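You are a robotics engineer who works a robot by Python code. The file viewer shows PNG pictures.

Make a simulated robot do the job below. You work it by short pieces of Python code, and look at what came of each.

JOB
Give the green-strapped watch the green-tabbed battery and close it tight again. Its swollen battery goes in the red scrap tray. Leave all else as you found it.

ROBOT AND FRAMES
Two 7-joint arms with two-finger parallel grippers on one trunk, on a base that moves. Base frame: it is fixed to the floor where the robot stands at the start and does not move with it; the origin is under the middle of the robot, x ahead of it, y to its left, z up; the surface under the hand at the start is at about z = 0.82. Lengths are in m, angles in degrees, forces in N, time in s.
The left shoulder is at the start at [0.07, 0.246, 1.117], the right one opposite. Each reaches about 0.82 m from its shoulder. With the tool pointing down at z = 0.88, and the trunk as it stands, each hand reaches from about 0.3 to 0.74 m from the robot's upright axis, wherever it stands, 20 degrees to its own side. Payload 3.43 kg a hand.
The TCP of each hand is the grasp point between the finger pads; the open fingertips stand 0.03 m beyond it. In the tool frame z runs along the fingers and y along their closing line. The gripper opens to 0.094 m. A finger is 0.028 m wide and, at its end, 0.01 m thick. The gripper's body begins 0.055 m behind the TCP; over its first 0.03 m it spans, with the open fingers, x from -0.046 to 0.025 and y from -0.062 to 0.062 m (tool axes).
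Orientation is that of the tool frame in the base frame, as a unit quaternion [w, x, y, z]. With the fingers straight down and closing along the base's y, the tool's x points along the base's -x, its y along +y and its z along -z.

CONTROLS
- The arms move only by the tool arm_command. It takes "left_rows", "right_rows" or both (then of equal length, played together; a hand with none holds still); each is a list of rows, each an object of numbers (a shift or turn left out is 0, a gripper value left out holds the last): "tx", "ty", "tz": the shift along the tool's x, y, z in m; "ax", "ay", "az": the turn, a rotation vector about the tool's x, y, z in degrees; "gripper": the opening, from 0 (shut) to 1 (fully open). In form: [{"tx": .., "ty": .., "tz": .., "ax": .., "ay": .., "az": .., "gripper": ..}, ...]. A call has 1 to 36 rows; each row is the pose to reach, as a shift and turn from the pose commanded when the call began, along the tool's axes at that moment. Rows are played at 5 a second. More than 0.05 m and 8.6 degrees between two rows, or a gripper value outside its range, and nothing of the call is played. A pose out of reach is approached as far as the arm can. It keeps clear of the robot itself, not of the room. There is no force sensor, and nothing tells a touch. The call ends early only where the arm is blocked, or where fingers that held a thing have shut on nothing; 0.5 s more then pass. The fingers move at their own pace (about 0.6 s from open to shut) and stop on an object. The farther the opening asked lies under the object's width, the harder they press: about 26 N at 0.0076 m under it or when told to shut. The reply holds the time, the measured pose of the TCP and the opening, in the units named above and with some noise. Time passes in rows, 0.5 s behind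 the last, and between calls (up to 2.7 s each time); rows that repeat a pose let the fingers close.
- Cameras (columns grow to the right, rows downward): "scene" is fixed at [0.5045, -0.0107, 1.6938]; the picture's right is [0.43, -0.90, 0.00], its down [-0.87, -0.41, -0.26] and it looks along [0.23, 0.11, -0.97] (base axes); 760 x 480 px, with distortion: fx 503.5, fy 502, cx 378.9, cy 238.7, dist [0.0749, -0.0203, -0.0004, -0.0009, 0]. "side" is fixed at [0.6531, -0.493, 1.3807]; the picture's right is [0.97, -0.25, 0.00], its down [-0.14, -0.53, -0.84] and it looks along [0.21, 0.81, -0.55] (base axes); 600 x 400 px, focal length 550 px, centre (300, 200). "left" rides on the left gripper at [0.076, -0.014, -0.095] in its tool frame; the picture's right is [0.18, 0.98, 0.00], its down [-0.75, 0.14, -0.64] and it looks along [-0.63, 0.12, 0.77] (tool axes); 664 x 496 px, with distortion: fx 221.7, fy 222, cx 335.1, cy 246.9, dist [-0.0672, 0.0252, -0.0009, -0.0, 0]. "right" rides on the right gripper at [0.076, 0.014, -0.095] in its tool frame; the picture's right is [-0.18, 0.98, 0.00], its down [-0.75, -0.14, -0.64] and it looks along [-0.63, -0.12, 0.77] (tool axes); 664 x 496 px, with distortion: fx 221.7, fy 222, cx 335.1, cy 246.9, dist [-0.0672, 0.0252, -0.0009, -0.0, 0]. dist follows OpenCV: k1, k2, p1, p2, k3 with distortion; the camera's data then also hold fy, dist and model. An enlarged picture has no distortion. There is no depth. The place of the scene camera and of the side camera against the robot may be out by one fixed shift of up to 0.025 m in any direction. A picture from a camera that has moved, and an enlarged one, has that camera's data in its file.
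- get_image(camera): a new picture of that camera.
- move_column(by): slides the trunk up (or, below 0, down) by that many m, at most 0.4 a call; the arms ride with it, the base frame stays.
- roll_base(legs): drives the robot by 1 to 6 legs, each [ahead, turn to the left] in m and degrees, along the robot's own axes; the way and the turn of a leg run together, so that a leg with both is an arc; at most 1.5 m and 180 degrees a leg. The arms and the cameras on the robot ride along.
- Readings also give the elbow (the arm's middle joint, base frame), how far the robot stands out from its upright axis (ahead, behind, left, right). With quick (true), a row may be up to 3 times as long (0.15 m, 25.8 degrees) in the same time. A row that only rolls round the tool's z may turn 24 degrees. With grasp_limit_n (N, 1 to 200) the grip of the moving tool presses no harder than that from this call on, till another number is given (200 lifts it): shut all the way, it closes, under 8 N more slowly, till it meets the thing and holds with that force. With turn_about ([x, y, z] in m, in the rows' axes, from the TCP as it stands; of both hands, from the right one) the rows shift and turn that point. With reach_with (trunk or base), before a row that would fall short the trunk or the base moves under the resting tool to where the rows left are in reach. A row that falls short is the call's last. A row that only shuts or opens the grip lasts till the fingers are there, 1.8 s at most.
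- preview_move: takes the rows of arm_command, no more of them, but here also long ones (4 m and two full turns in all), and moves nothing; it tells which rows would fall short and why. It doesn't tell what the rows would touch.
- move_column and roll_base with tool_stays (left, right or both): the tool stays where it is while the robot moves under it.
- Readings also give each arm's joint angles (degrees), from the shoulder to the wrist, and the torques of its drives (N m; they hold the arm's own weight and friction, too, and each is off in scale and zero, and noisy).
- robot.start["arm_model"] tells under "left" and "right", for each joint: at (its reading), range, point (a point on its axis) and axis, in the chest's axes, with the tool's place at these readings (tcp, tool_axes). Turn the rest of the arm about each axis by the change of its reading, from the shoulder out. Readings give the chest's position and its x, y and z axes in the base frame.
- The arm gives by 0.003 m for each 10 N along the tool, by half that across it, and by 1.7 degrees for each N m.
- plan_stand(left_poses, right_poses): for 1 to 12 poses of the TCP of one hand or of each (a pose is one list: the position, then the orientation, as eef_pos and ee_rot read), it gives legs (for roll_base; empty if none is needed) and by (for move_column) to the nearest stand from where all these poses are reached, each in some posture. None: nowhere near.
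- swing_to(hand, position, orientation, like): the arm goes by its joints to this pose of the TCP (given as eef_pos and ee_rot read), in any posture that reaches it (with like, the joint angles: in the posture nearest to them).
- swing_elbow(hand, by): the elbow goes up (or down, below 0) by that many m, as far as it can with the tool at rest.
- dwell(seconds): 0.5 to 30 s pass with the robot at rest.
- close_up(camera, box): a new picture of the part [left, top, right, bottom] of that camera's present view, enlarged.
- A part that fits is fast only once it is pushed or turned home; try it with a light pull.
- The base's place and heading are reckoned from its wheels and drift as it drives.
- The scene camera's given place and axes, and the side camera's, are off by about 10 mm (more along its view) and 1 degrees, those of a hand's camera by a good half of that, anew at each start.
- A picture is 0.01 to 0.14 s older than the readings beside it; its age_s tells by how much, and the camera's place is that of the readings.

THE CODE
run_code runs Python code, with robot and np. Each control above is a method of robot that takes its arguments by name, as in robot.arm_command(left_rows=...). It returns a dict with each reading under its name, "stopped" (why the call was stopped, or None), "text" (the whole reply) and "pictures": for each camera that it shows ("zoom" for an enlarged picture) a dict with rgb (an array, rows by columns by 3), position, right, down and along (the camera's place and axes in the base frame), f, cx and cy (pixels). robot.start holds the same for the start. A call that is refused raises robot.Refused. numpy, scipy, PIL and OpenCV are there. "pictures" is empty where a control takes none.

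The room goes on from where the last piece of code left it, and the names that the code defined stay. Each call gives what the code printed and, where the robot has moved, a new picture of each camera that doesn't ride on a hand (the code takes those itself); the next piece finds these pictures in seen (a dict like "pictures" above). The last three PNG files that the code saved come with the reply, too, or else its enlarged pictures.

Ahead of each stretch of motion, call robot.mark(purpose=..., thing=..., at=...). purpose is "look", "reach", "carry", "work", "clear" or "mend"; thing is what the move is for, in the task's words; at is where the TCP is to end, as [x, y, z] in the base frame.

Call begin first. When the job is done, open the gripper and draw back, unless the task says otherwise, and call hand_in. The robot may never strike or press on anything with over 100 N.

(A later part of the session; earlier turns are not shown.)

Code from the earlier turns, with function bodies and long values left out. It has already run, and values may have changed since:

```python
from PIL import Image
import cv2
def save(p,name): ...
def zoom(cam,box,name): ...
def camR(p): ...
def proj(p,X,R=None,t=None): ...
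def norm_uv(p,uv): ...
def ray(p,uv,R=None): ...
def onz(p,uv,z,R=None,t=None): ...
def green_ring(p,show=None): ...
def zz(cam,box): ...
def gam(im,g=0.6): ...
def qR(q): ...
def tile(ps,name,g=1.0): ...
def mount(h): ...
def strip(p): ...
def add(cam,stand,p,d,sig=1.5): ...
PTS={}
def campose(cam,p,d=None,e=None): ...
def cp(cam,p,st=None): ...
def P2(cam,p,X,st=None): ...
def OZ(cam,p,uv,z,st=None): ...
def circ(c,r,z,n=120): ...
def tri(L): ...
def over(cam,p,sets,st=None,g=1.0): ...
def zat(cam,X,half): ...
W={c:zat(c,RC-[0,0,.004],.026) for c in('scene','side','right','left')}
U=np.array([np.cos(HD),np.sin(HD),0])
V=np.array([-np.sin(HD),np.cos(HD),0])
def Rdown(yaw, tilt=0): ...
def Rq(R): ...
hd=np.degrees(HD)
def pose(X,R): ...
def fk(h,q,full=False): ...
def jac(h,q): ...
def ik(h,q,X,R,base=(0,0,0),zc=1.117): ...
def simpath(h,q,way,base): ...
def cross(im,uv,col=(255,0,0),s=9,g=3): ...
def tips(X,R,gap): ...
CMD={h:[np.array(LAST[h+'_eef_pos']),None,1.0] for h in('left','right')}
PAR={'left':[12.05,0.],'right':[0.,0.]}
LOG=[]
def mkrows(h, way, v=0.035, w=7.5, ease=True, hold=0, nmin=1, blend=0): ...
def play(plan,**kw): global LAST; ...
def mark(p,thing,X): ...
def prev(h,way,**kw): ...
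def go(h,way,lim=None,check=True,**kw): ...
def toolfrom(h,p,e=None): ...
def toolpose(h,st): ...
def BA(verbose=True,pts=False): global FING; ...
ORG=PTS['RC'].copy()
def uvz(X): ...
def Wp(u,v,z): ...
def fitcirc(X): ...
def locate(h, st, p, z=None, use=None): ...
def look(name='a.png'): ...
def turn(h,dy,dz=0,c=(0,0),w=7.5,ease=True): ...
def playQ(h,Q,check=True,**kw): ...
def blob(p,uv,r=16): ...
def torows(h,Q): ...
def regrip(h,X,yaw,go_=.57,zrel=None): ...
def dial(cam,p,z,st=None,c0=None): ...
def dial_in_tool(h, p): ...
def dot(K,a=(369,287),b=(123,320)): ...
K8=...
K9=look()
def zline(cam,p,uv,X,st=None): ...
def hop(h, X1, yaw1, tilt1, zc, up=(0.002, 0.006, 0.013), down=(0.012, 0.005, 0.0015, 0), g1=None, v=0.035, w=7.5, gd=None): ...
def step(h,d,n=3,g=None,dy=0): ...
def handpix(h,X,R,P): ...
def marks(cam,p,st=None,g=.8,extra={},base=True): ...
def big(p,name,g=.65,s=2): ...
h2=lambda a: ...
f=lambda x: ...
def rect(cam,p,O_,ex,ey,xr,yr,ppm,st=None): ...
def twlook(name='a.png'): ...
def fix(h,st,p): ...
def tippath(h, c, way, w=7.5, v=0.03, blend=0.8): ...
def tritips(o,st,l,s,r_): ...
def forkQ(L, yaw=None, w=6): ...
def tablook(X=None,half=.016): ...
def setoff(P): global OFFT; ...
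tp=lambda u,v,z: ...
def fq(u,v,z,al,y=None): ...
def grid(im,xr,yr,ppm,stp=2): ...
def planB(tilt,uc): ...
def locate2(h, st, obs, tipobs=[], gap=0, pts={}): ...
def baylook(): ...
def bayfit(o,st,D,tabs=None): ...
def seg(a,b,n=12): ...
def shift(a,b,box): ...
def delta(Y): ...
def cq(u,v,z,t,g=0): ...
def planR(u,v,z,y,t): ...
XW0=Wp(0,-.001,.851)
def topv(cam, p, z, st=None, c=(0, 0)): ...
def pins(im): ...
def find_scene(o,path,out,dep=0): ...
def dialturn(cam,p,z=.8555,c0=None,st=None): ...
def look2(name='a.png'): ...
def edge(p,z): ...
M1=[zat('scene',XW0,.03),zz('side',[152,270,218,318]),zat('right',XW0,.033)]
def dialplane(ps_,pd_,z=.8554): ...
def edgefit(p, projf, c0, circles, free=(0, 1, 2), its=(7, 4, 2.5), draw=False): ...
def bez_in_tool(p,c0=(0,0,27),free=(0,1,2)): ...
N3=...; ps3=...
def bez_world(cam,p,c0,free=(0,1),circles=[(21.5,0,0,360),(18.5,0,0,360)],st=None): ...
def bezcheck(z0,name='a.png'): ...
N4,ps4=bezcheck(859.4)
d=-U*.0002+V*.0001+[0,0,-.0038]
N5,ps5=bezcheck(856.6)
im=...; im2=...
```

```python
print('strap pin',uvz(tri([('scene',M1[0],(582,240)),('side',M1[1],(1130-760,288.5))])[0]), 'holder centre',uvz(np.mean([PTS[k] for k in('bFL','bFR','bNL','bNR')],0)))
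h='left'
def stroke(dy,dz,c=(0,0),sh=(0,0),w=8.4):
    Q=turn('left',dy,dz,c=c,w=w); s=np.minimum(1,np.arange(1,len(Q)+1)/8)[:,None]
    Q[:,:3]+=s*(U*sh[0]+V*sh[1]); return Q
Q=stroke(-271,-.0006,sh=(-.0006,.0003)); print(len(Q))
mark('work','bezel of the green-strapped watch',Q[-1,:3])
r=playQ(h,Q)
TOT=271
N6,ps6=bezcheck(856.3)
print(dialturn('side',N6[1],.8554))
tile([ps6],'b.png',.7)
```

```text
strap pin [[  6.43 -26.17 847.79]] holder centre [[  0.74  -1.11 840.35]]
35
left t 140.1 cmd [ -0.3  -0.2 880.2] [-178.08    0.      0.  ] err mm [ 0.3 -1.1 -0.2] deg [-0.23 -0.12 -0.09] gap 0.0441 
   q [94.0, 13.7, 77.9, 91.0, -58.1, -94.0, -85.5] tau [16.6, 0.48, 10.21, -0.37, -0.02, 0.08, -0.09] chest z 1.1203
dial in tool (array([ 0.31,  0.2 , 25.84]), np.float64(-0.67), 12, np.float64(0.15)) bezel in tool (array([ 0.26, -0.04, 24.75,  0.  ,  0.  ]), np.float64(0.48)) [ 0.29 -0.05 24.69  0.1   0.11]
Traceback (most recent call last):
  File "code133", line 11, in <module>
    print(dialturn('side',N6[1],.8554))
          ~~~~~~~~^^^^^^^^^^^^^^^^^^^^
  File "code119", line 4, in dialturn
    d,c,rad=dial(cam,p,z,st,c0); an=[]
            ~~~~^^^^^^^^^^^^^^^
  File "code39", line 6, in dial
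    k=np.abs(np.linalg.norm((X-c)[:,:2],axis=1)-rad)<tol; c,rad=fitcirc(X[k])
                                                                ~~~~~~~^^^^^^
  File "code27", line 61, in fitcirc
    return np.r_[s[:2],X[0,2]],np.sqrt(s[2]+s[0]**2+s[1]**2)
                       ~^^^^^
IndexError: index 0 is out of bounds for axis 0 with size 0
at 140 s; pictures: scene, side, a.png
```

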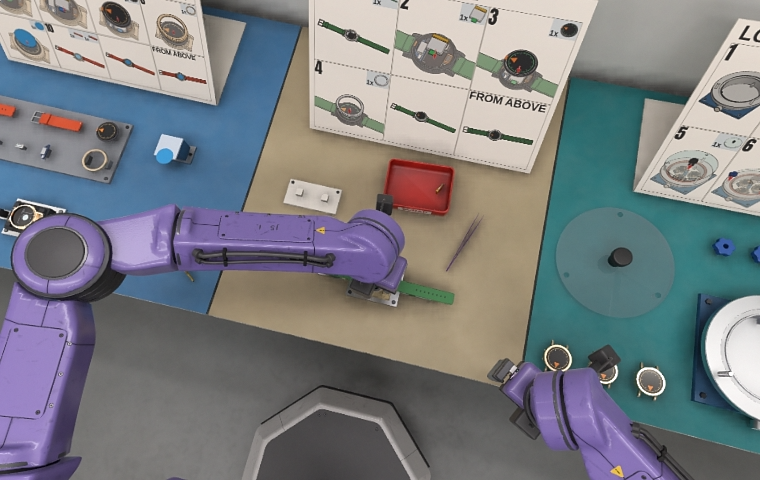

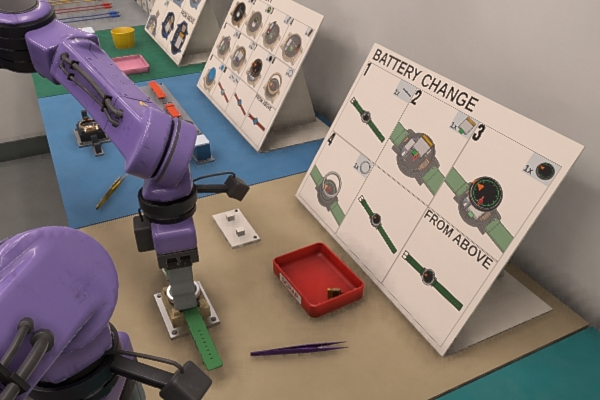

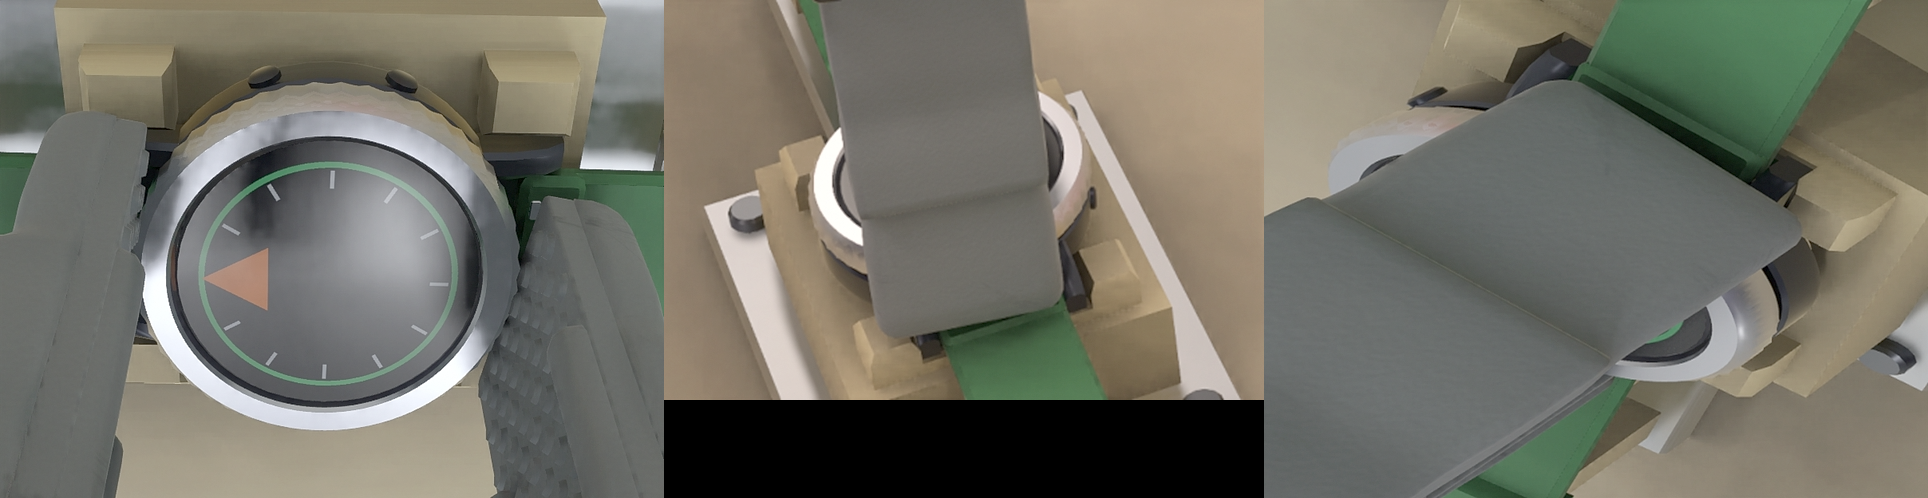

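```python
def regrip2(X,yaw,zrel,go_=.57):
    h='left'; y0=PAR[h][0]; xy=CMD[h][0][:2]
    Q=[np.r_[xy,zrel,y0,0,0],np.r_[xy,zrel,y0,0,go_],np.r_[X,y0+np.sign(yaw-y0)*8,0,go_]]
    y1=Q[-1][3]; n=int(np.ceil(abs(yaw-y1)/21+1.3)); sp=np.ones(n); sp[-2:]=.55,.15
    for s in np.cumsum(sp)/sp.sum(): Q.append(np.r_[X,y1+(yaw-y1)*s,0,go_])
    Q.append(Q[-1].copy()); Q.append(np.r_[X,yaw,0,0]); return np.array(Q)
Q=regrip2(Wp(-.0002,-.0005,.8818),hd+80,.8809)
mark('reach','bezel of the green-strapped watch',Q[-1,:3])
r=playQ('left',Q)
def bezz(N,ps_,zs):
    for z in zs:
        c2,e2,im2=bez_world('scene',ps_,(.6,-1.4,z),circles=[(21.5,0,225,285),(18.5,0,250,280)]); c,e,im=bez_world('side',N[1],(.6,c2[1]-.2,z))
        print(z,c[:2],e,c2[:2],e2,'-> z',round(z+(c[1]+.2-c2[1])/1.09,2))
N7,ps7=bezcheck(856.3); bezz(N7,ps7,(856.3,)); print(dialturn('side',N7[1],.8554))
```

```text
left t 145.0 cmd [ -0.2  -0.5 881.8] [91.92  0.    0.  ] err mm [ 0.9 -0.   0.2] deg [-0.17  0.32  0.18] gap 0.0441 
   q [132.8, -14.5, 33.2, 90.4, -7.5, -52.0, 142.2] tau [16.24, 5.39, 3.46, -5.33, 0.03, 0.15, 0.05] chest z 1.1204
dial in tool (array([-0.12, -0.24, 25.68]), np.float64(-0.37), 12, np.float64(0.12)) bezel in tool (array([ 0.24, -0.05, 24.34,  0.  ,  0.  ]), np.float64(0.45)) [ 0.3  -0.06 24.24 -0.04  0.16]
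856.3 [ 1.03 -1.67] 0.24 [ 1.23 -1.43] 0.2 -> z 856.26
(array([  1.38,  -1.49, 855.4 ]), np.float64(14.75), np.float64(-0.49), 11)
at 145 s; pictures: scene, side, a.png
```

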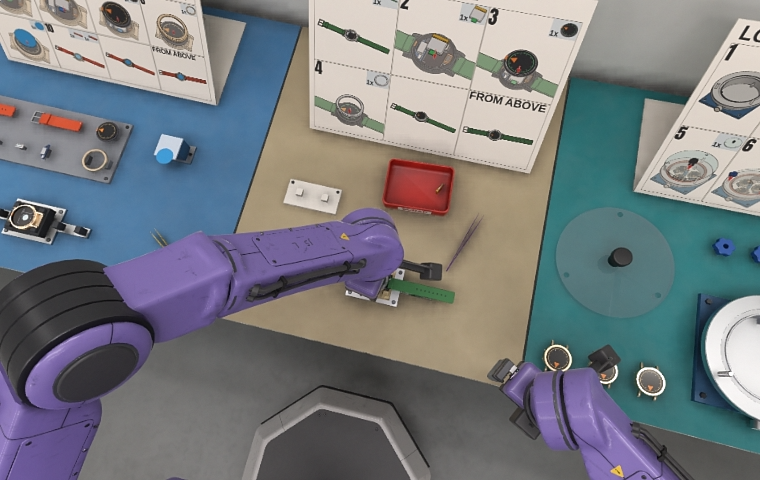

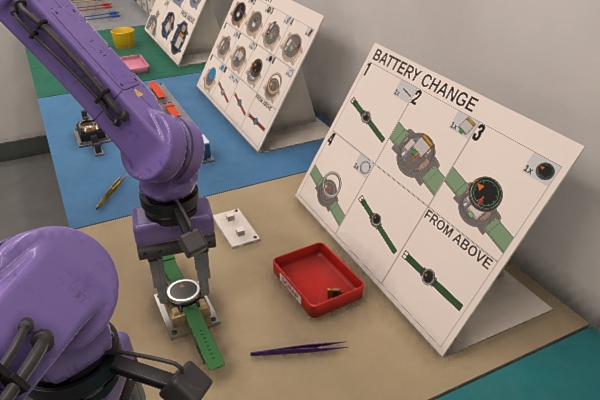

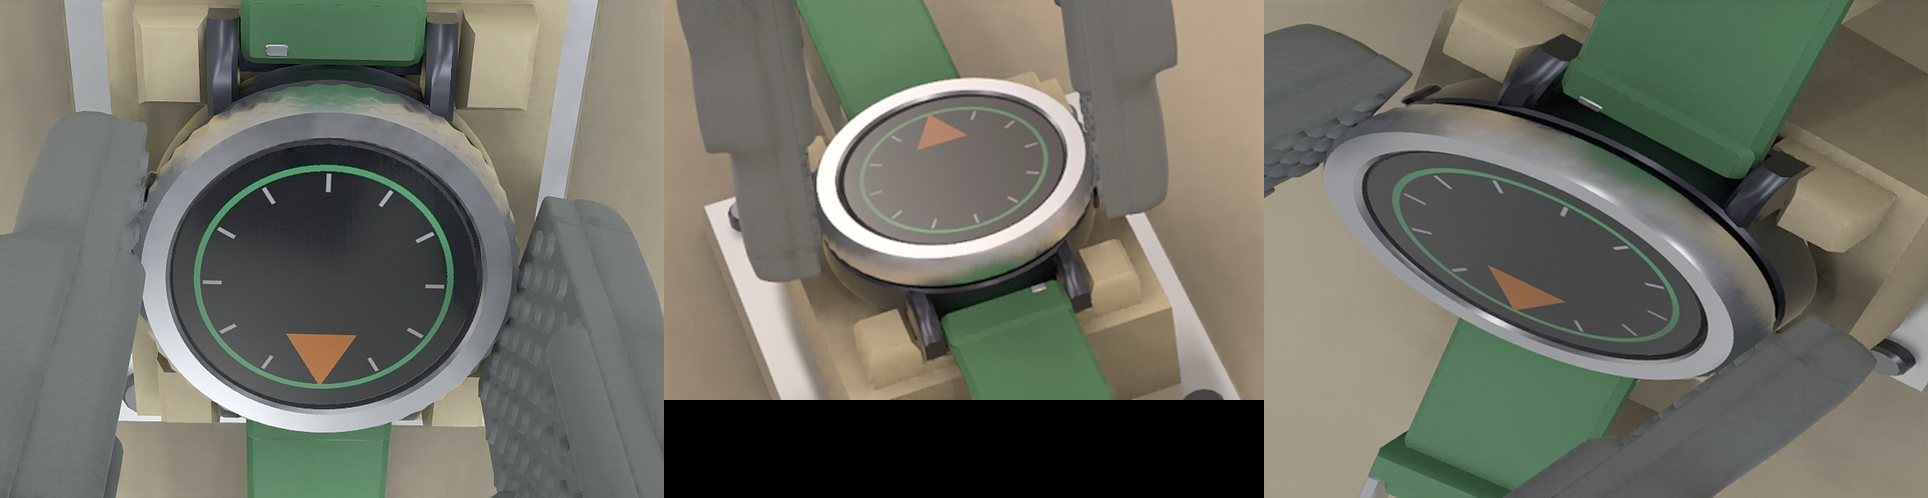

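```python
print('scene body shift px',shift(ps5,ps7,(300,280,440,440)),'px/mm',ps7['f']/760)
print('side finger shift px',shift(N5[1],N7[1],(20,20,130,200)),shift(N5[1],N7[1],(450,10,540,150)),'px/mm',N7[1]['f']/790)
XL=lambda z:np.array([Wp(.001+su*.012,-.0015-vv,z) for su in(1,-1) for vv in(.0185,.020,.022,.024)])
big(over('side',M1[1],[XL(.850),XL(.849)],g=.6),'a.png',1,3)
big(N7[2],'b.png',.6,2)
```

```text
scene body shift px [-8.36 -4.54] px/mm 6.713552631578947
side finger shift px [ 0.58 -0.61] [0.38 4.78] px/mm 5.796329113924051
at 145 s; pictures: a.png, b.png
```

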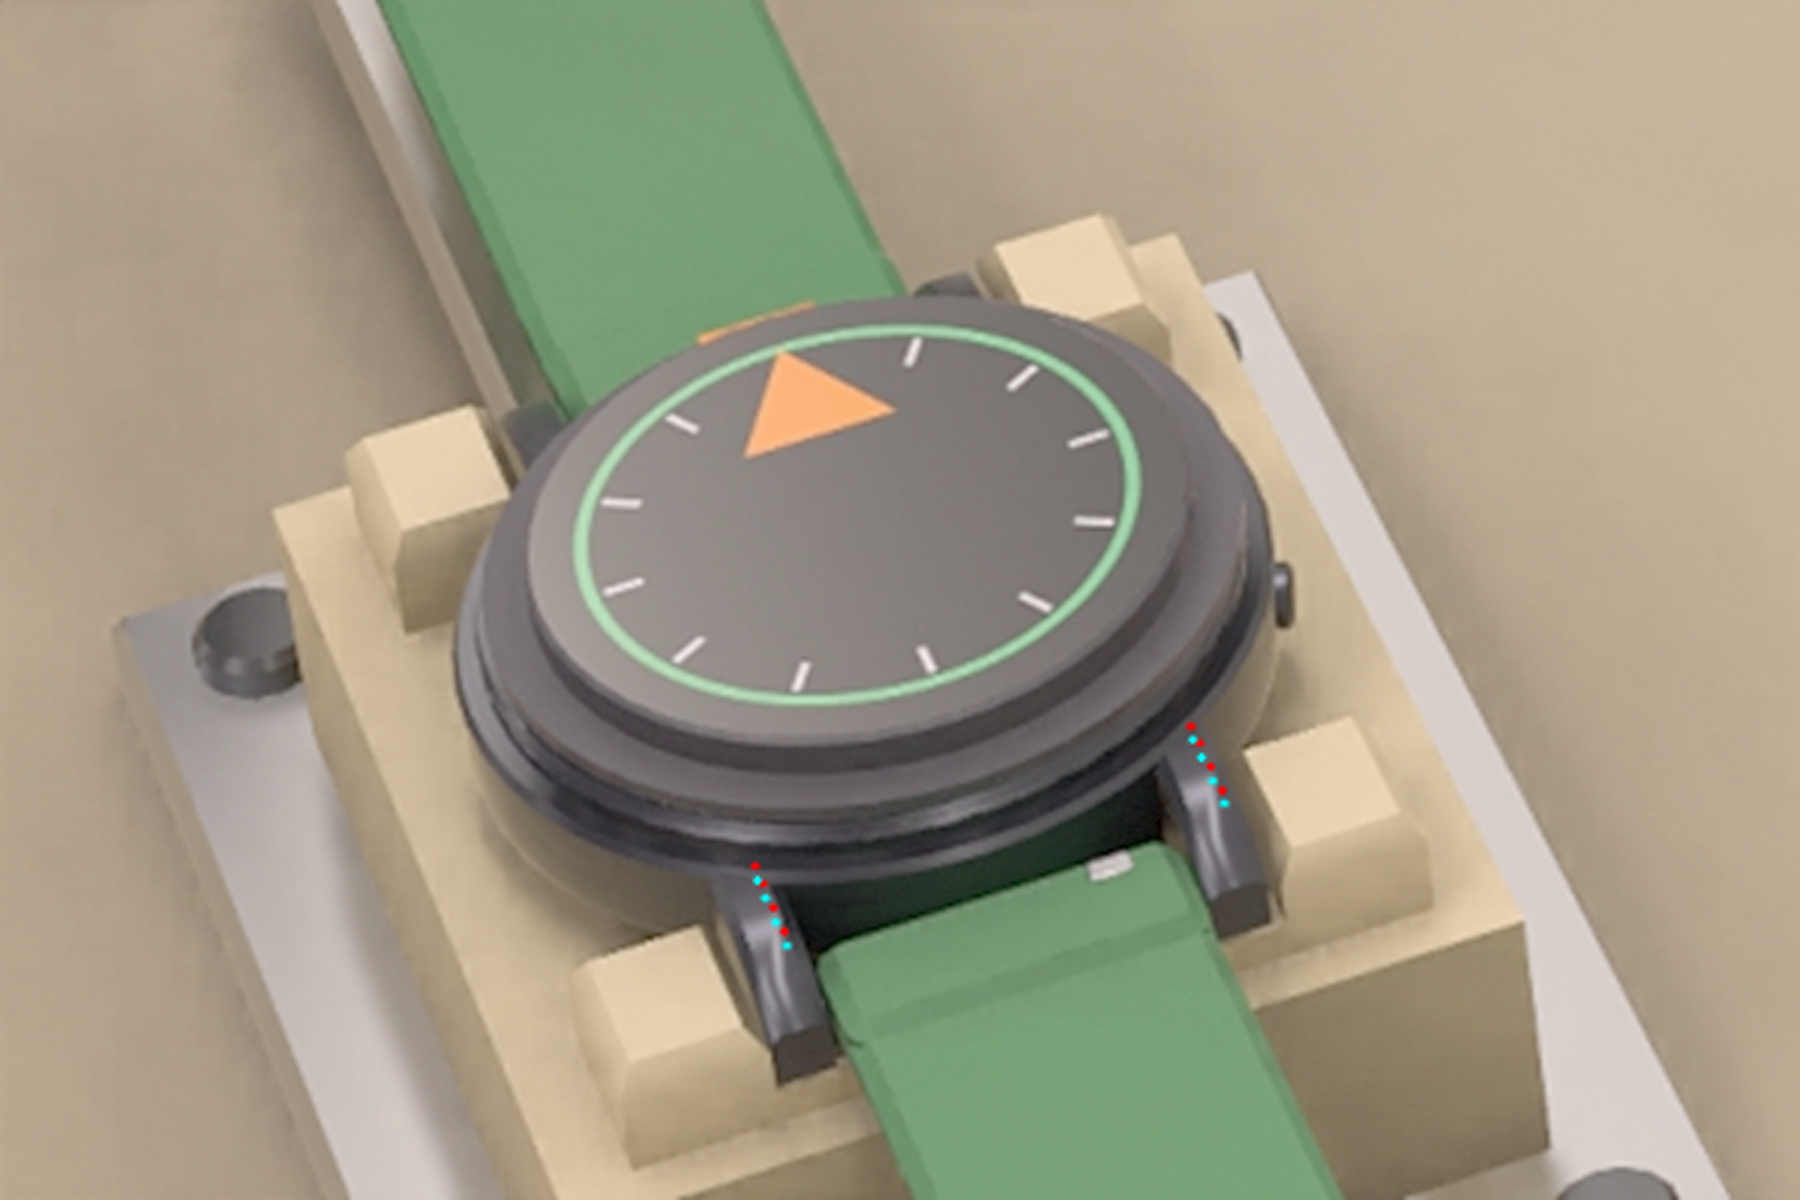

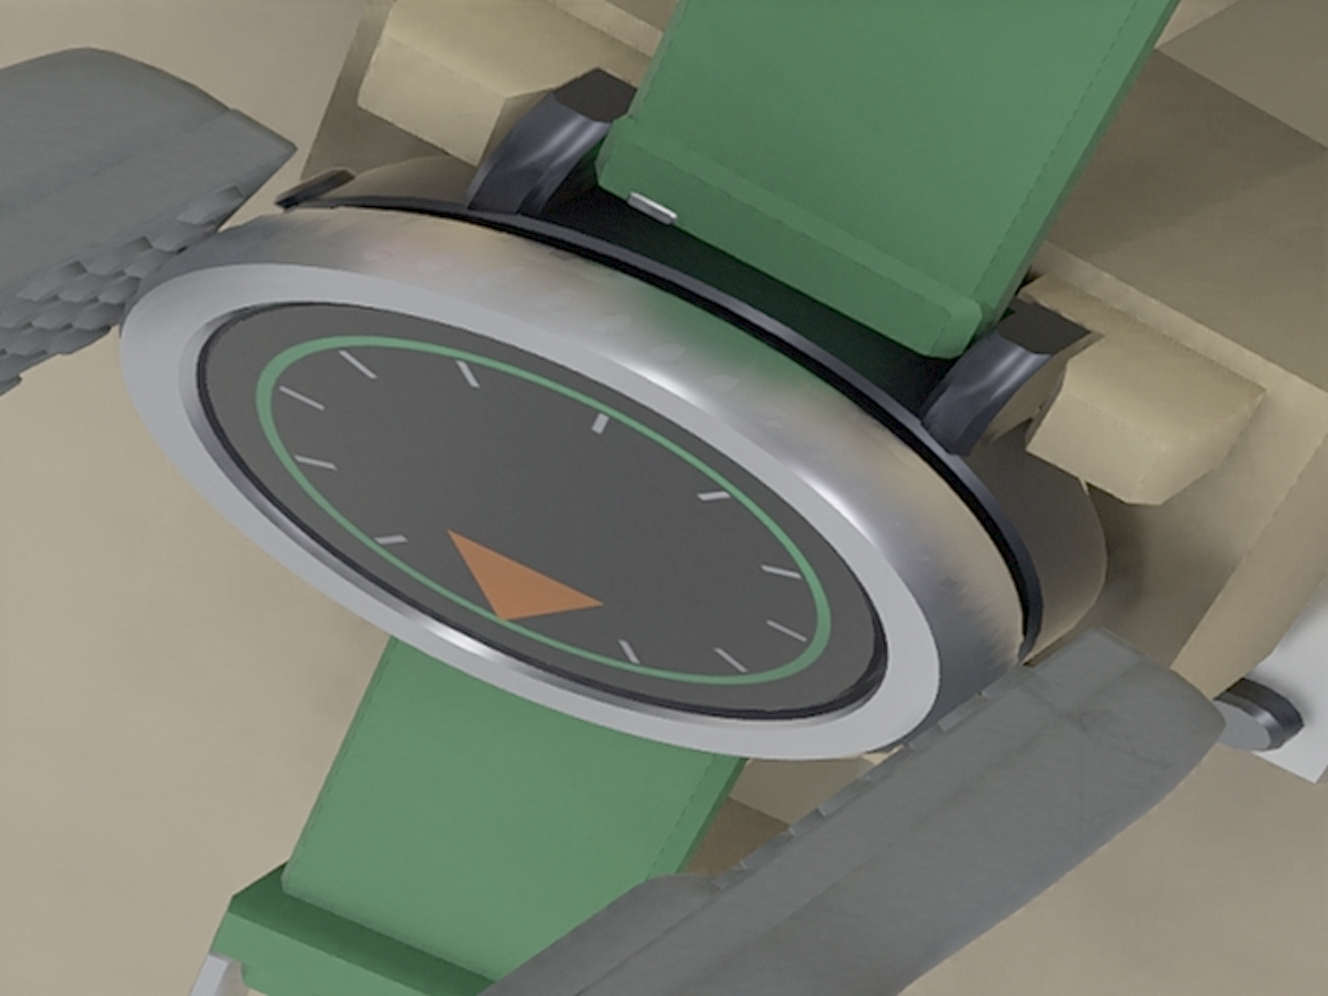

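```python
Q=stroke(-270,-.0009,sh=(-.0003,.0002))
mark('work','bezel of the green-strapped watch',Q[-1,:3])
r=playQ('left',Q); TOT+=270
N8,ps8=bezcheck(855.8)
```

```text
left t 152.5 cmd [ -0.5  -0.3 880.9] [-178.08    0.      0.  ] err mm [ 0.7 -0.8  0.9] deg [0.11 0.12 0.14] gap 0.0441 
   q [95.6, 13.3, 76.7, 90.8, -56.6, -93.3, -85.8] tau [17.59, 1.18, 11.06, -1.03, -0.01, 0.03, -0.13] chest z 1.117
dial in tool (array([ 0.45, -0.04, 24.78]), np.float64(-1.33), 12, np.float64(0.16)) bezel in tool (array([ 0.23, -0.05, 24.43,  0.  ,  0.  ]), np.float64(0.45)) [ 0.29 -0.04 24.32  0.18  0.14]
at 152 s; pictures: scene, side, a.png
```

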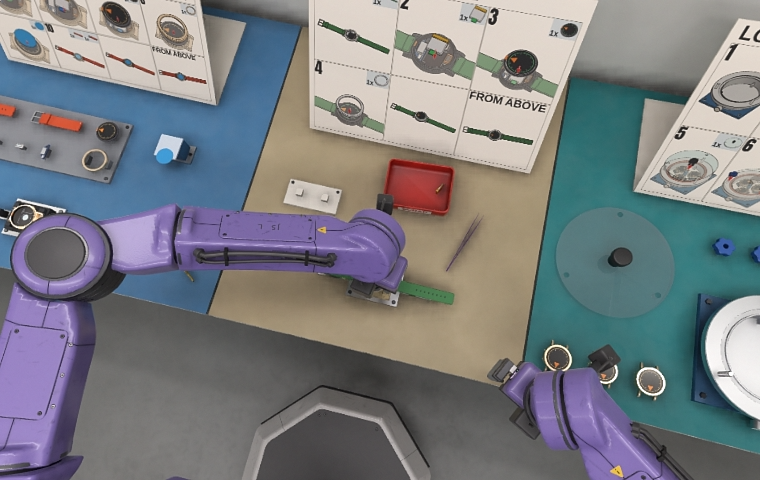

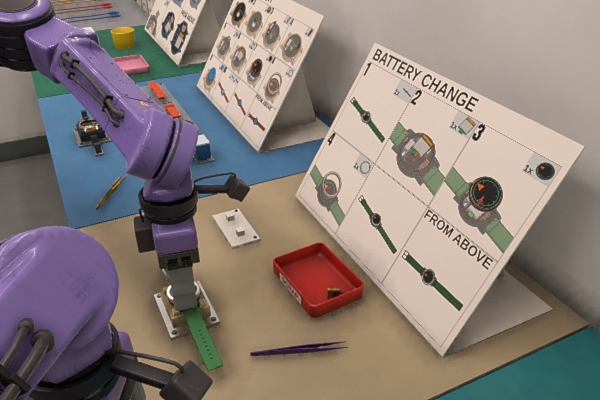

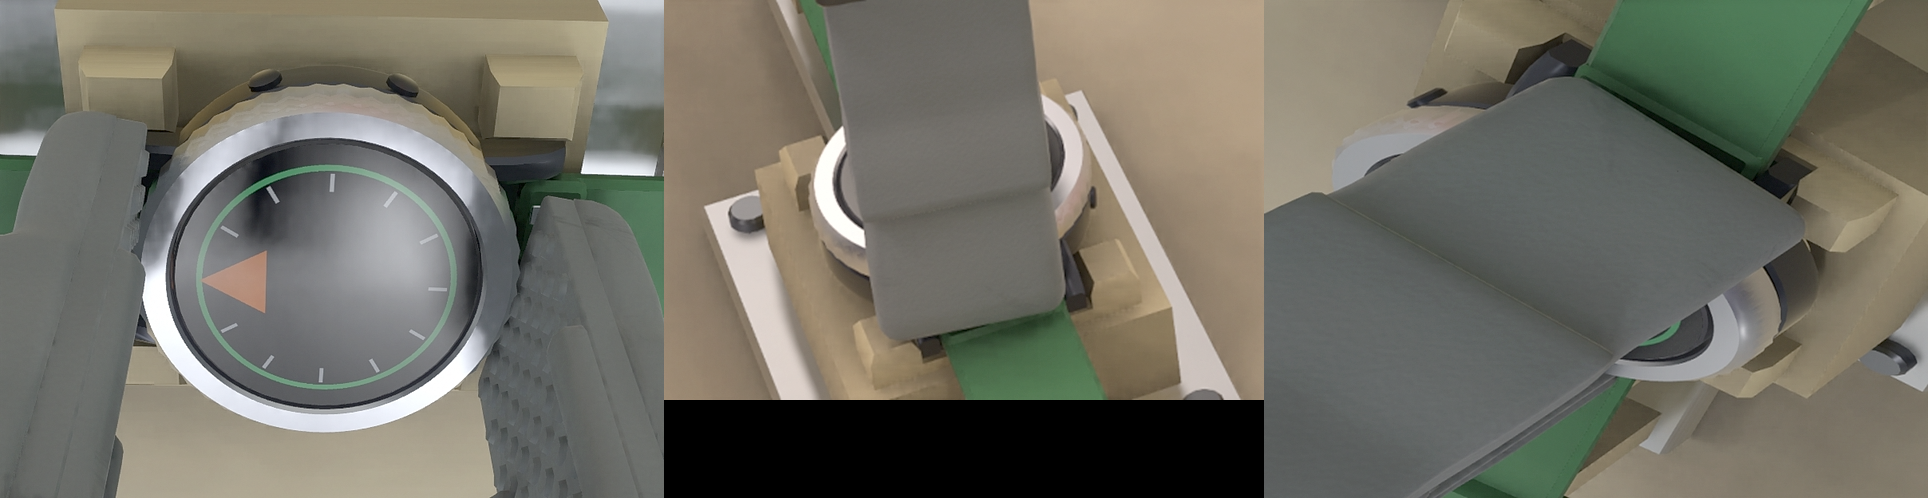

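```python
Q=regrip2(Wp(-.0005,-.0005,.8821),hd+80,.8815)
mark('reach','bezel of the green-strapped watch',Q[-1,:3])
r=playQ('left',Q)
N9,ps9=bezcheck(855.8,'b.png'); bezz(N9,ps9,(855.8,)); print(dialturn('side',N9[1],.8554))
bt=bez_in_tool(N9[0],(0,0,25.3))[0]
if abs(bt[0])<1.0:
    Q=stroke(-160,-.0007,c=((bt[0]-.2)/1000,0),sh=(0,.0002))
    mark('work','bezel of the green-strapped watch',Q[-1,:3])
    r=playQ('left',Q); TOT+=160
    N10,ps10=bezcheck(855.5); print(dialturn('side',N10[1],.8554))
```

```text
left t 157.4 cmd [ -0.5  -0.5 882.1] [91.92  0.    0.  ] err mm [-1.1 -1.4  0.5] deg [0.08 0.08 0.02] gap 0.044 
   q [134.7, -15.8, 32.4, 91.0, -4.8, -51.7, 140.5] tau [16.21, 4.88, 3.51, -4.63, 0.32, 0.05, 0.0] chest z 1.1173
dial in tool (array([-0.5 ,  0.34, 26.81]), np.float64(0.46), 12, np.float64(0.19)) bezel in tool (array([-0.14, -0.07, 26.22,  0.  ,  0.  ]), np.float64(0.45)) [ 0.05 -0.1  25.88  0.16  0.41]
855.8 [ 0.25 -1.29] 0.25 [ 0.48 -1.06] 0.24 -> z 855.77
(array([  0.02,  -0.8 , 855.4 ]), np.float64(14.75), np.float64(0.44), 11)
left t 162.3 cmd [ -0.5    0.37 881.4 ] [-68.08   0.     0.  ] err mm [ 0.1 -0.6  0.8] deg [-0.13  0.22  0.25] gap 0.044 
   q [111.4, 7.4, 59.4, 91.0, -45.5, -75.3, 13.5] tau [16.79, 2.52, 8.58, -2.44, 0.13, -0.3, -0.22] chest z 1.1172
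dial in tool (array([-0.19, -0.19, 26.49]), np.float64(-0.94), 12, np.float64(0.15)) bezel in tool (array([-0.01, -0.06, 26.12,  0.  ,  0.  ]), np.float64(0.48)) [ 0.09 -0.07 25.95  0.23  0.18]
(array([  0.5 ,  -0.14, 855.4 ]), np.float64(14.72), np.float64(-1.22), 11)
at 162 s; pictures: scene, side, b.png, a.png
```

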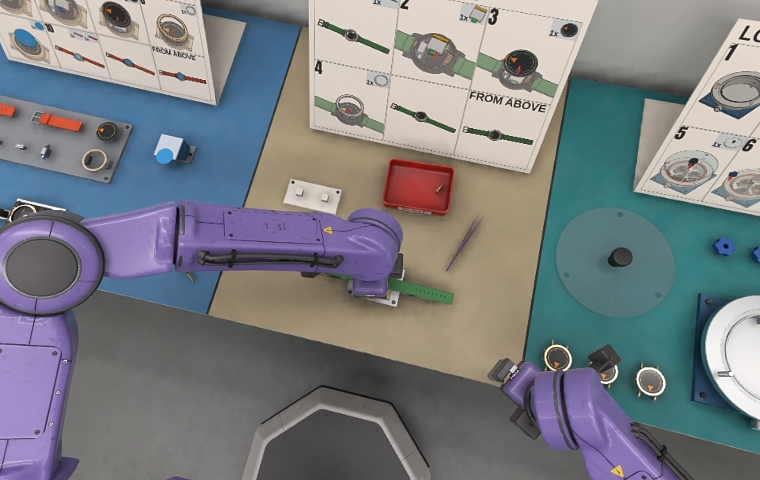

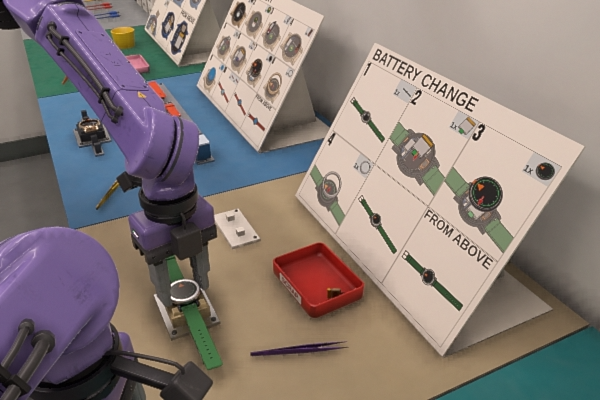

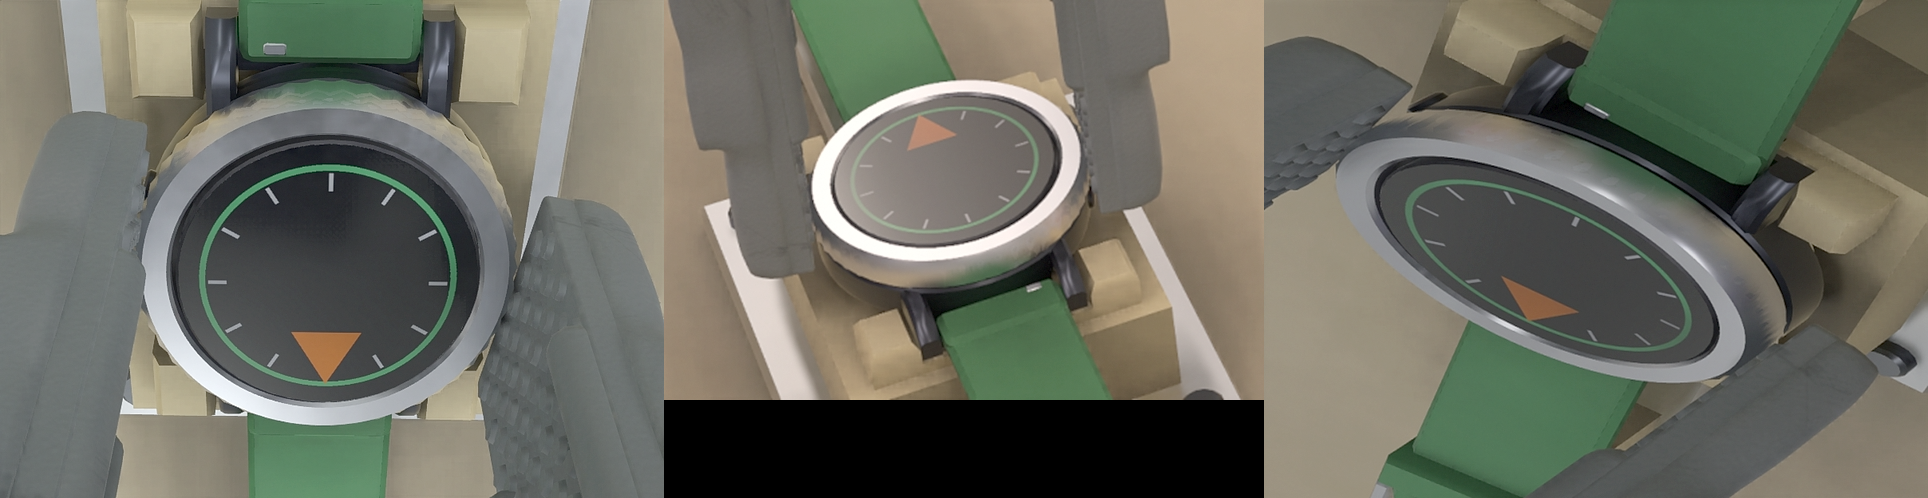

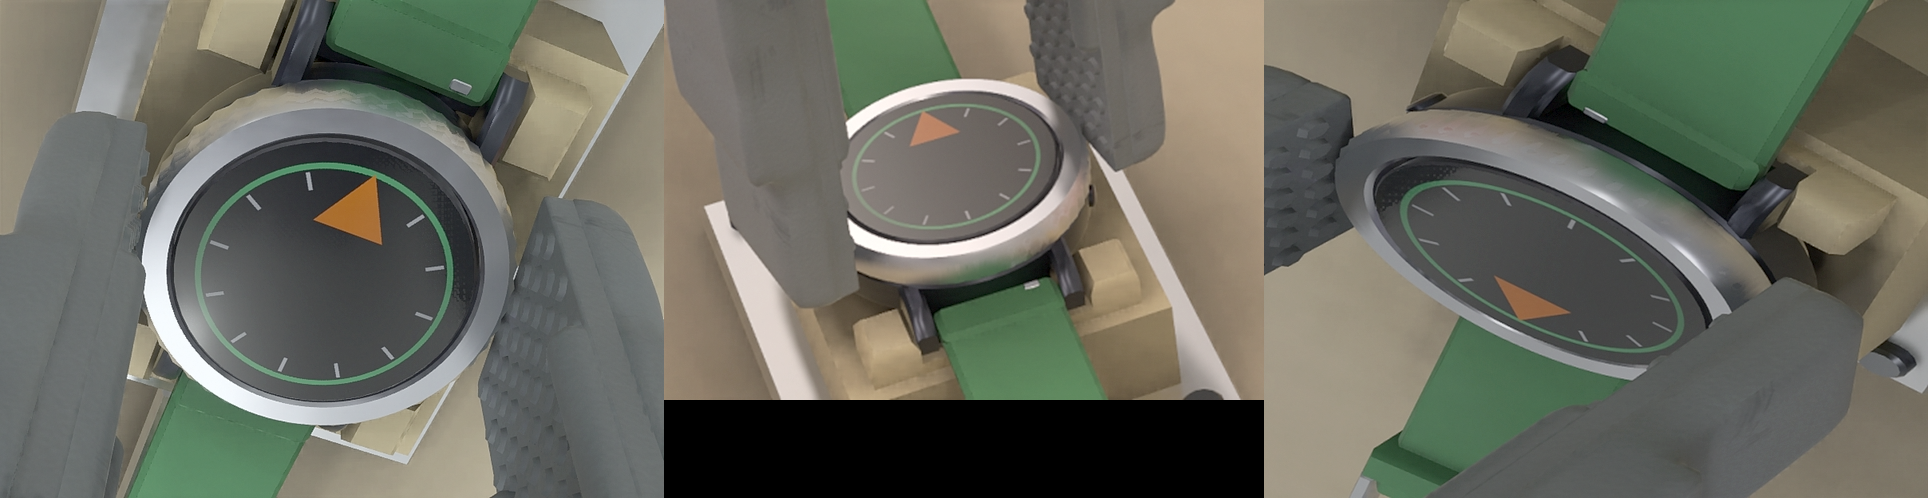

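```python
def knurl(p,c):
    Xt,Rt=toolfrom('left',p); R,t=cp('left',p); th=np.radians(np.arange(-60,60,.1)); zs=np.arange(1.5,7.5,.04)
    T_,Z_=np.meshgrid(th,zs); L=np.c_[c[0]+22.6*np.cos(T_.ravel()),c[1]+22.6*np.sin(T_.ravel()),c[2]+Z_.ravel()]
    uv=proj(p,Xt+L@Rt.T/1000,R,t).astype(np.float32)
    return cv2.remap(p['rgb'],uv[:,0].reshape(T_.shape),uv[:,1].reshape(T_.shape),cv2.INTER_CUBIC)
def tq(n=6):
    T_=[]
    for i in range(n):
        g=robot.get_image(camera='side')
        if 'left_joint torques' in g: T_.append(g['left_joint torques'])
    return np.mean(T_,0).round(2) if T_ else None
print(tq())
Q=stroke(-22,-.0006,c=(-.0003,0),w=6)
mark('work','bezel of the green-strapped watch',Q[-1,:3])
r=playQ('left',Q); TOT+=22
print(tq())
N11,ps11=bezcheck(855.5); print(dialturn('side',N11[1],.8554))
Image.fromarray(gam(np.vstack([knurl(N[0],(0,-.06,26.1)) for N in(N9,N10,N11)]),.8)).save('b.png')
```

```text
None
left t 163.8 cmd [ -0.39   0.37 880.8 ] [-90.08   0.     0.  ] err mm [-0.1 -0.7  1.2] deg [0.   0.   0.64] gap 0.0441 
   q [108.0, 9.1, 63.1, 91.0, -48.6, -79.0, -5.4] tau [16.87, 1.45, 9.13, -1.85, -0.17, -0.23, -0.51] chest z 1.1174
None
dial in tool (array([-0.27, -0.25, 26.4 ]), np.float64(-1.1), 12, np.float64(0.13)) bezel in tool (array([ 0.12, -0.11, 25.87,  0.  ,  0.  ]), np.float64(0.28)) [ 0.17 -0.11 25.8   0.31  0.03]
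(array([  0.47,  -0.14, 855.4 ]), np.float64(14.72), np.float64(-1.21), 11)
at 164 s; pictures: scene, side, a.png, b.png
```

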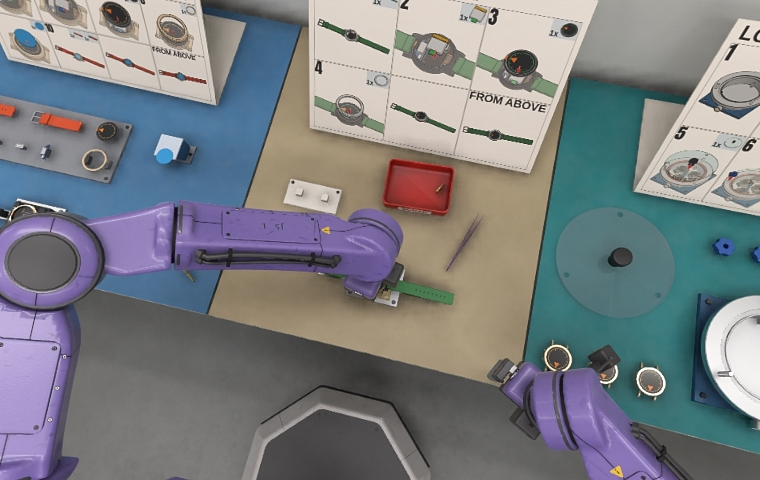

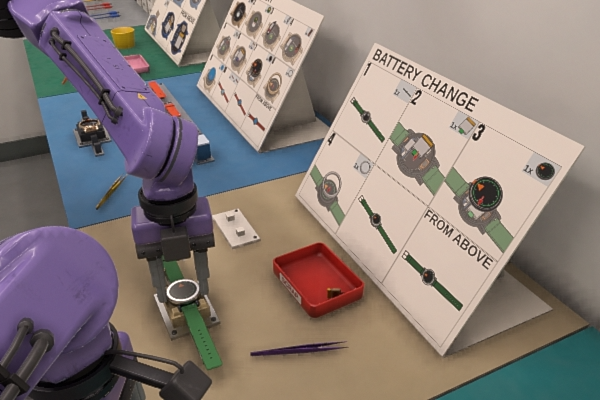

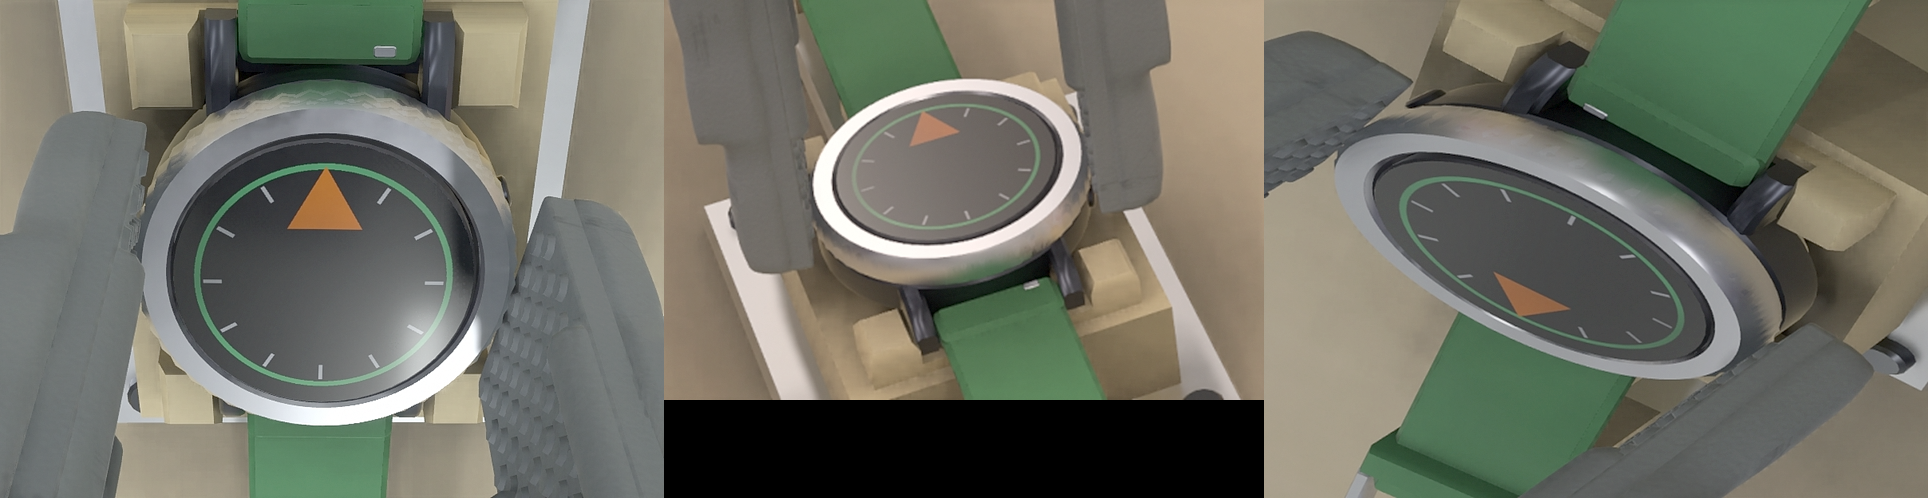

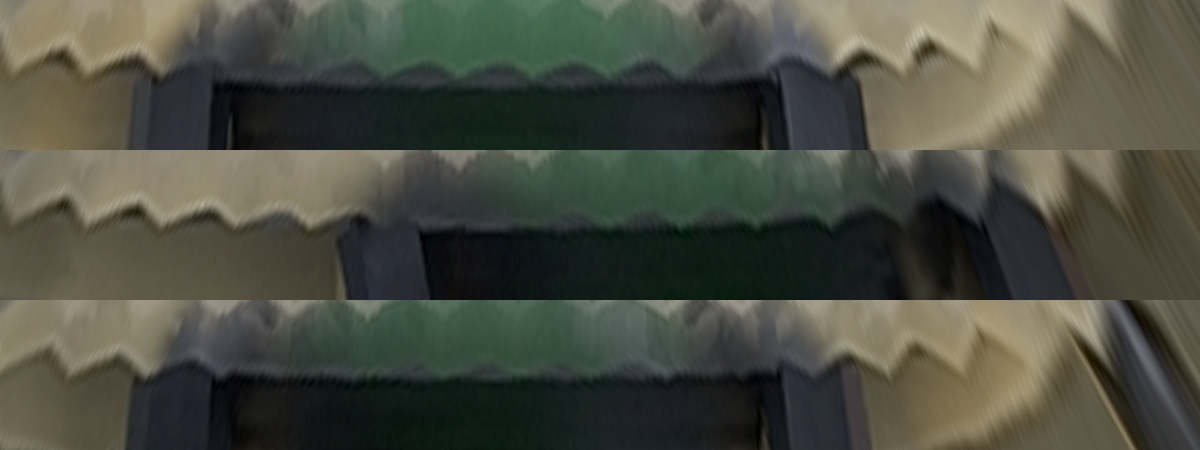

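```python
Q=stroke(-11,-.0001,c=(-.0002,0),w=5)
mark('work','bezel of the green-strapped watch',Q[-1,:3])
r=playQ('left',Q); TOT+=11
N12,ps12=bezcheck(855.5); print(dialturn('side',N12[1],.8554))
Image.fromarray(gam(np.vstack([knurl(N[0],(0,-.06,26.1)) for N in(N10,N11,N12)]),.8)).save('b.png')
print(type(LOG[0]),len(LOG))
for L_ in LOG[:14]: print(str(L_)[:300])
```

```text
left t 165.3 cmd [ -0.35   0.36 880.7 ] [-101.08    0.      0.  ] err mm [-0.2 -0.4  1. ] deg [-0.07  0.09  0.04] gap 0.0437 
   q [106.8, 9.8, 64.5, 91.1, -49.7, -80.4, -15.9] tau [17.9, 0.91, 9.75, -1.77, 0.2, 0.06, -0.1] chest z 1.1173
dial in tool (array([-0.6 , -0.21, 26.01]), np.float64(-0.95), 12, np.float64(0.14)) bezel in tool (array([-0.23, -0.05, 25.61,  0.  ,  0.  ]), np.float64(0.4)) [-0.2  -0.05 25.48  0.09  0.41]
(array([  0.43,  -0.2 , 855.4 ]), np.float64(14.74), np.float64(-1.01), 11)
<class 'tuple'> 66
('left', array([   0.64800387,    0.09007958,    0.903     , -123.07806082,    0.        ,    0.62      ]), {'stopped': None, 'text': "clock: 9.1\nleft_eef_pos: [0.648, 0.088, 0.9043]\nleft_ee_rot: [0.0, 0.879, 0.477, -0.001]\nleft_finger_gap: 0.0601\nleft_joint angles: [136.2, -13.5, 34.4, 91.2, -5
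('left', array([   0.64851611,    0.09133242,    0.8819    , -123.07806082,    0.        ,    0.        ]), {'stopped': None, 'text': "clock: 11.4\nleft_eef_pos: [0.6489, 0.0903, 0.8815]\nleft_ee_rot: [0.0, 0.878, 0.478, -0.001]\nleft_finger_gap: 0.0436\nleft_joint angles: [132.6, -12.6, 34.7, 91.0,
('left', array([  0.64740914,   0.0910987 ,   0.8822    , -33.07806082,   0.        ,   0.        ]), {'stopped': None, 'text': "clock: 14.9\nleft_eef_pos: [0.6479, 0.0916, 0.8828]\nleft_ee_rot: [0.0, 0.285, 0.958, -0.001]\nleft_finger_gap: 0.0435\nleft_joint angles: [133.6, -13.7, 33.8, 91.2, -8.3,
('left', array([  0.64740914,   0.0910987 ,   0.8838    , -33.07806082,   0.        ,   0.        ]), {'stopped': None, 'text': "clock: 15.7\nleft_eef_pos: [0.6487, 0.09, 0.8837]\nleft_ee_rot: [0.0, 0.284, 0.959, -0.001]\nleft_finger_gap: 0.0435\nleft_joint angles: [133.7, -13.8, 33.9, 91.0, -8.0, -
('left', array([ 0.64810631,  0.08986252,  0.883     , 91.92193918,  0.        ,  0.        ]), {'stopped': None, 'text': "clock: 19.8\nleft_eef_pos: [0.6499, 0.0882, 0.8849]\nleft_ee_rot: [-0.002, 0.717, -0.697, -0.001]\nleft_finger_gap: 0.0435\nleft_joint angles: [135.1, -16.5, 32.0, 90.8, -3.5, -
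('left', array([   0.64809627,    0.09061011,    0.8821    , -188.07806082,    0.        ,    0.        ]), {'stopped': None, 'text': "clock: 25.3\nleft_eef_pos: [0.6486, 0.0902, 0.8813]\nleft_ee_rot: [0.0, 0.997, -0.071, -0.001]\nleft_finger_gap: 0.0442\nleft_joint angles: [94.8, 13.4, 77.6, 90.7, 
('left', array([  0.64752325,   0.09076986,   0.8832    , -23.07806082,   0.        ,   0.        ]), {'stopped': None, 'text': "clock: 30.2\nleft_eef_pos: [0.6488, 0.0906, 0.8837]\nleft_ee_rot: [0.0, 0.199, 0.98, -0.002]\nleft_finger_gap: 0.0442\nleft_joint angles: [119.4, 2.0, 50.8, 91.2, -36.8, -
('left', array([ 0.64752325,  0.09076986,  0.8832    , 91.92193918,  0.        ,  0.        ]), {'stopped': None, 'text': "clock: 33.8\nleft_eef_pos: [0.6486, 0.0914, 0.883]\nleft_ee_rot: [0.001, 0.717, -0.697, 0.003]\nleft_finger_gap: 0.0442\nleft_joint angles: [135.1, -15.8, 32.2, 91.3, -4.1, -51.
('left', array([   0.64763747,    0.09133088,    0.883     , -178.07806082,    0.        ,    0.        ]), {'stopped': None, 'text': "clock: 38.9\nleft_eef_pos: [0.6487, 0.0896, 0.8833]\nleft_ee_rot: [0.001, 1.0, 0.018, -0.001]\nleft_finger_gap: 0.0444\nleft_joint angles: [94.6, 13.7, 77.5, 91.0, -
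('left', array([  0.64831212,   0.09107759,   0.8836    , -43.07806082,   0.        ,   0.        ]), {'stopped': None, 'text': "clock: 43.2\nleft_eef_pos: [0.6494, 0.0898, 0.8843]\nleft_ee_rot: [0.001, 0.368, 0.93, 0.0]\nleft_finger_gap: 0.0444\nleft_joint angles: [114.4, 5.1, 55.8, 90.9, -42.6, -7
('left', array([  0.64835512,   0.09113247,   0.8854    , -33.07806082,   0.        ,   0.        ]), {'stopped': None, 'text': "clock: 44.1\nleft_eef_pos: [0.649, 0.0913, 0.8849]\nleft_ee_rot: [0.001, 0.285, 0.959, -0.001]\nleft_finger_gap: 0.0444\nleft_joint angles: [116.7, 3.9, 53.6, 91.2, -40.5,
('left', array([ 0.64800653,  0.09175056,  0.8846    , 91.92193918,  0.        ,  0.        ]), {'stopped': None, 'text': "clock: 47.9\nleft_eef_pos: [0.6475, 0.092, 0.885]\nleft_ee_rot: [0.002, 0.719, -0.695, 0.0]\nleft_finger_gap: 0.0444\nleft_joint angles: [133.8, -14.4, 33.0, 91.2, -6.9, -51.8, 
('left', array([ 0.55984367,  0.24623584,  0.8499    , 91.92193918,  0.        ,  0.        ]), {'stopped': None, 'text': "clock: 51.0\nleft_eef_pos: [0.5593, 0.2465, 0.8509]\nleft_ee_rot: [0.002, 0.719, -0.696, 0.0]\nleft_finger_gap: 0.0444\nleft_joint angles: [141.2, 2.1, 18.7, 120.4, -22.9, -30.2
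('left', array([ 0.64842022,  0.09149614,  0.8875    , 91.92193918,  0.        ,  0.49      ]), {'stopped': None, 'text': "clock: 54.1\nleft_eef_pos: [0.6492, 0.0906, 0.8887]\nleft_ee_rot: [0.001, 0.719, -0.696, 0.0]\nleft_finger_gap: 0.0462\nleft_joint angles: [134.0, -14.3, 33.3, 90.9, -6.8, -52.5
at 165 s; pictures: scene, side, a.png, b.png
```

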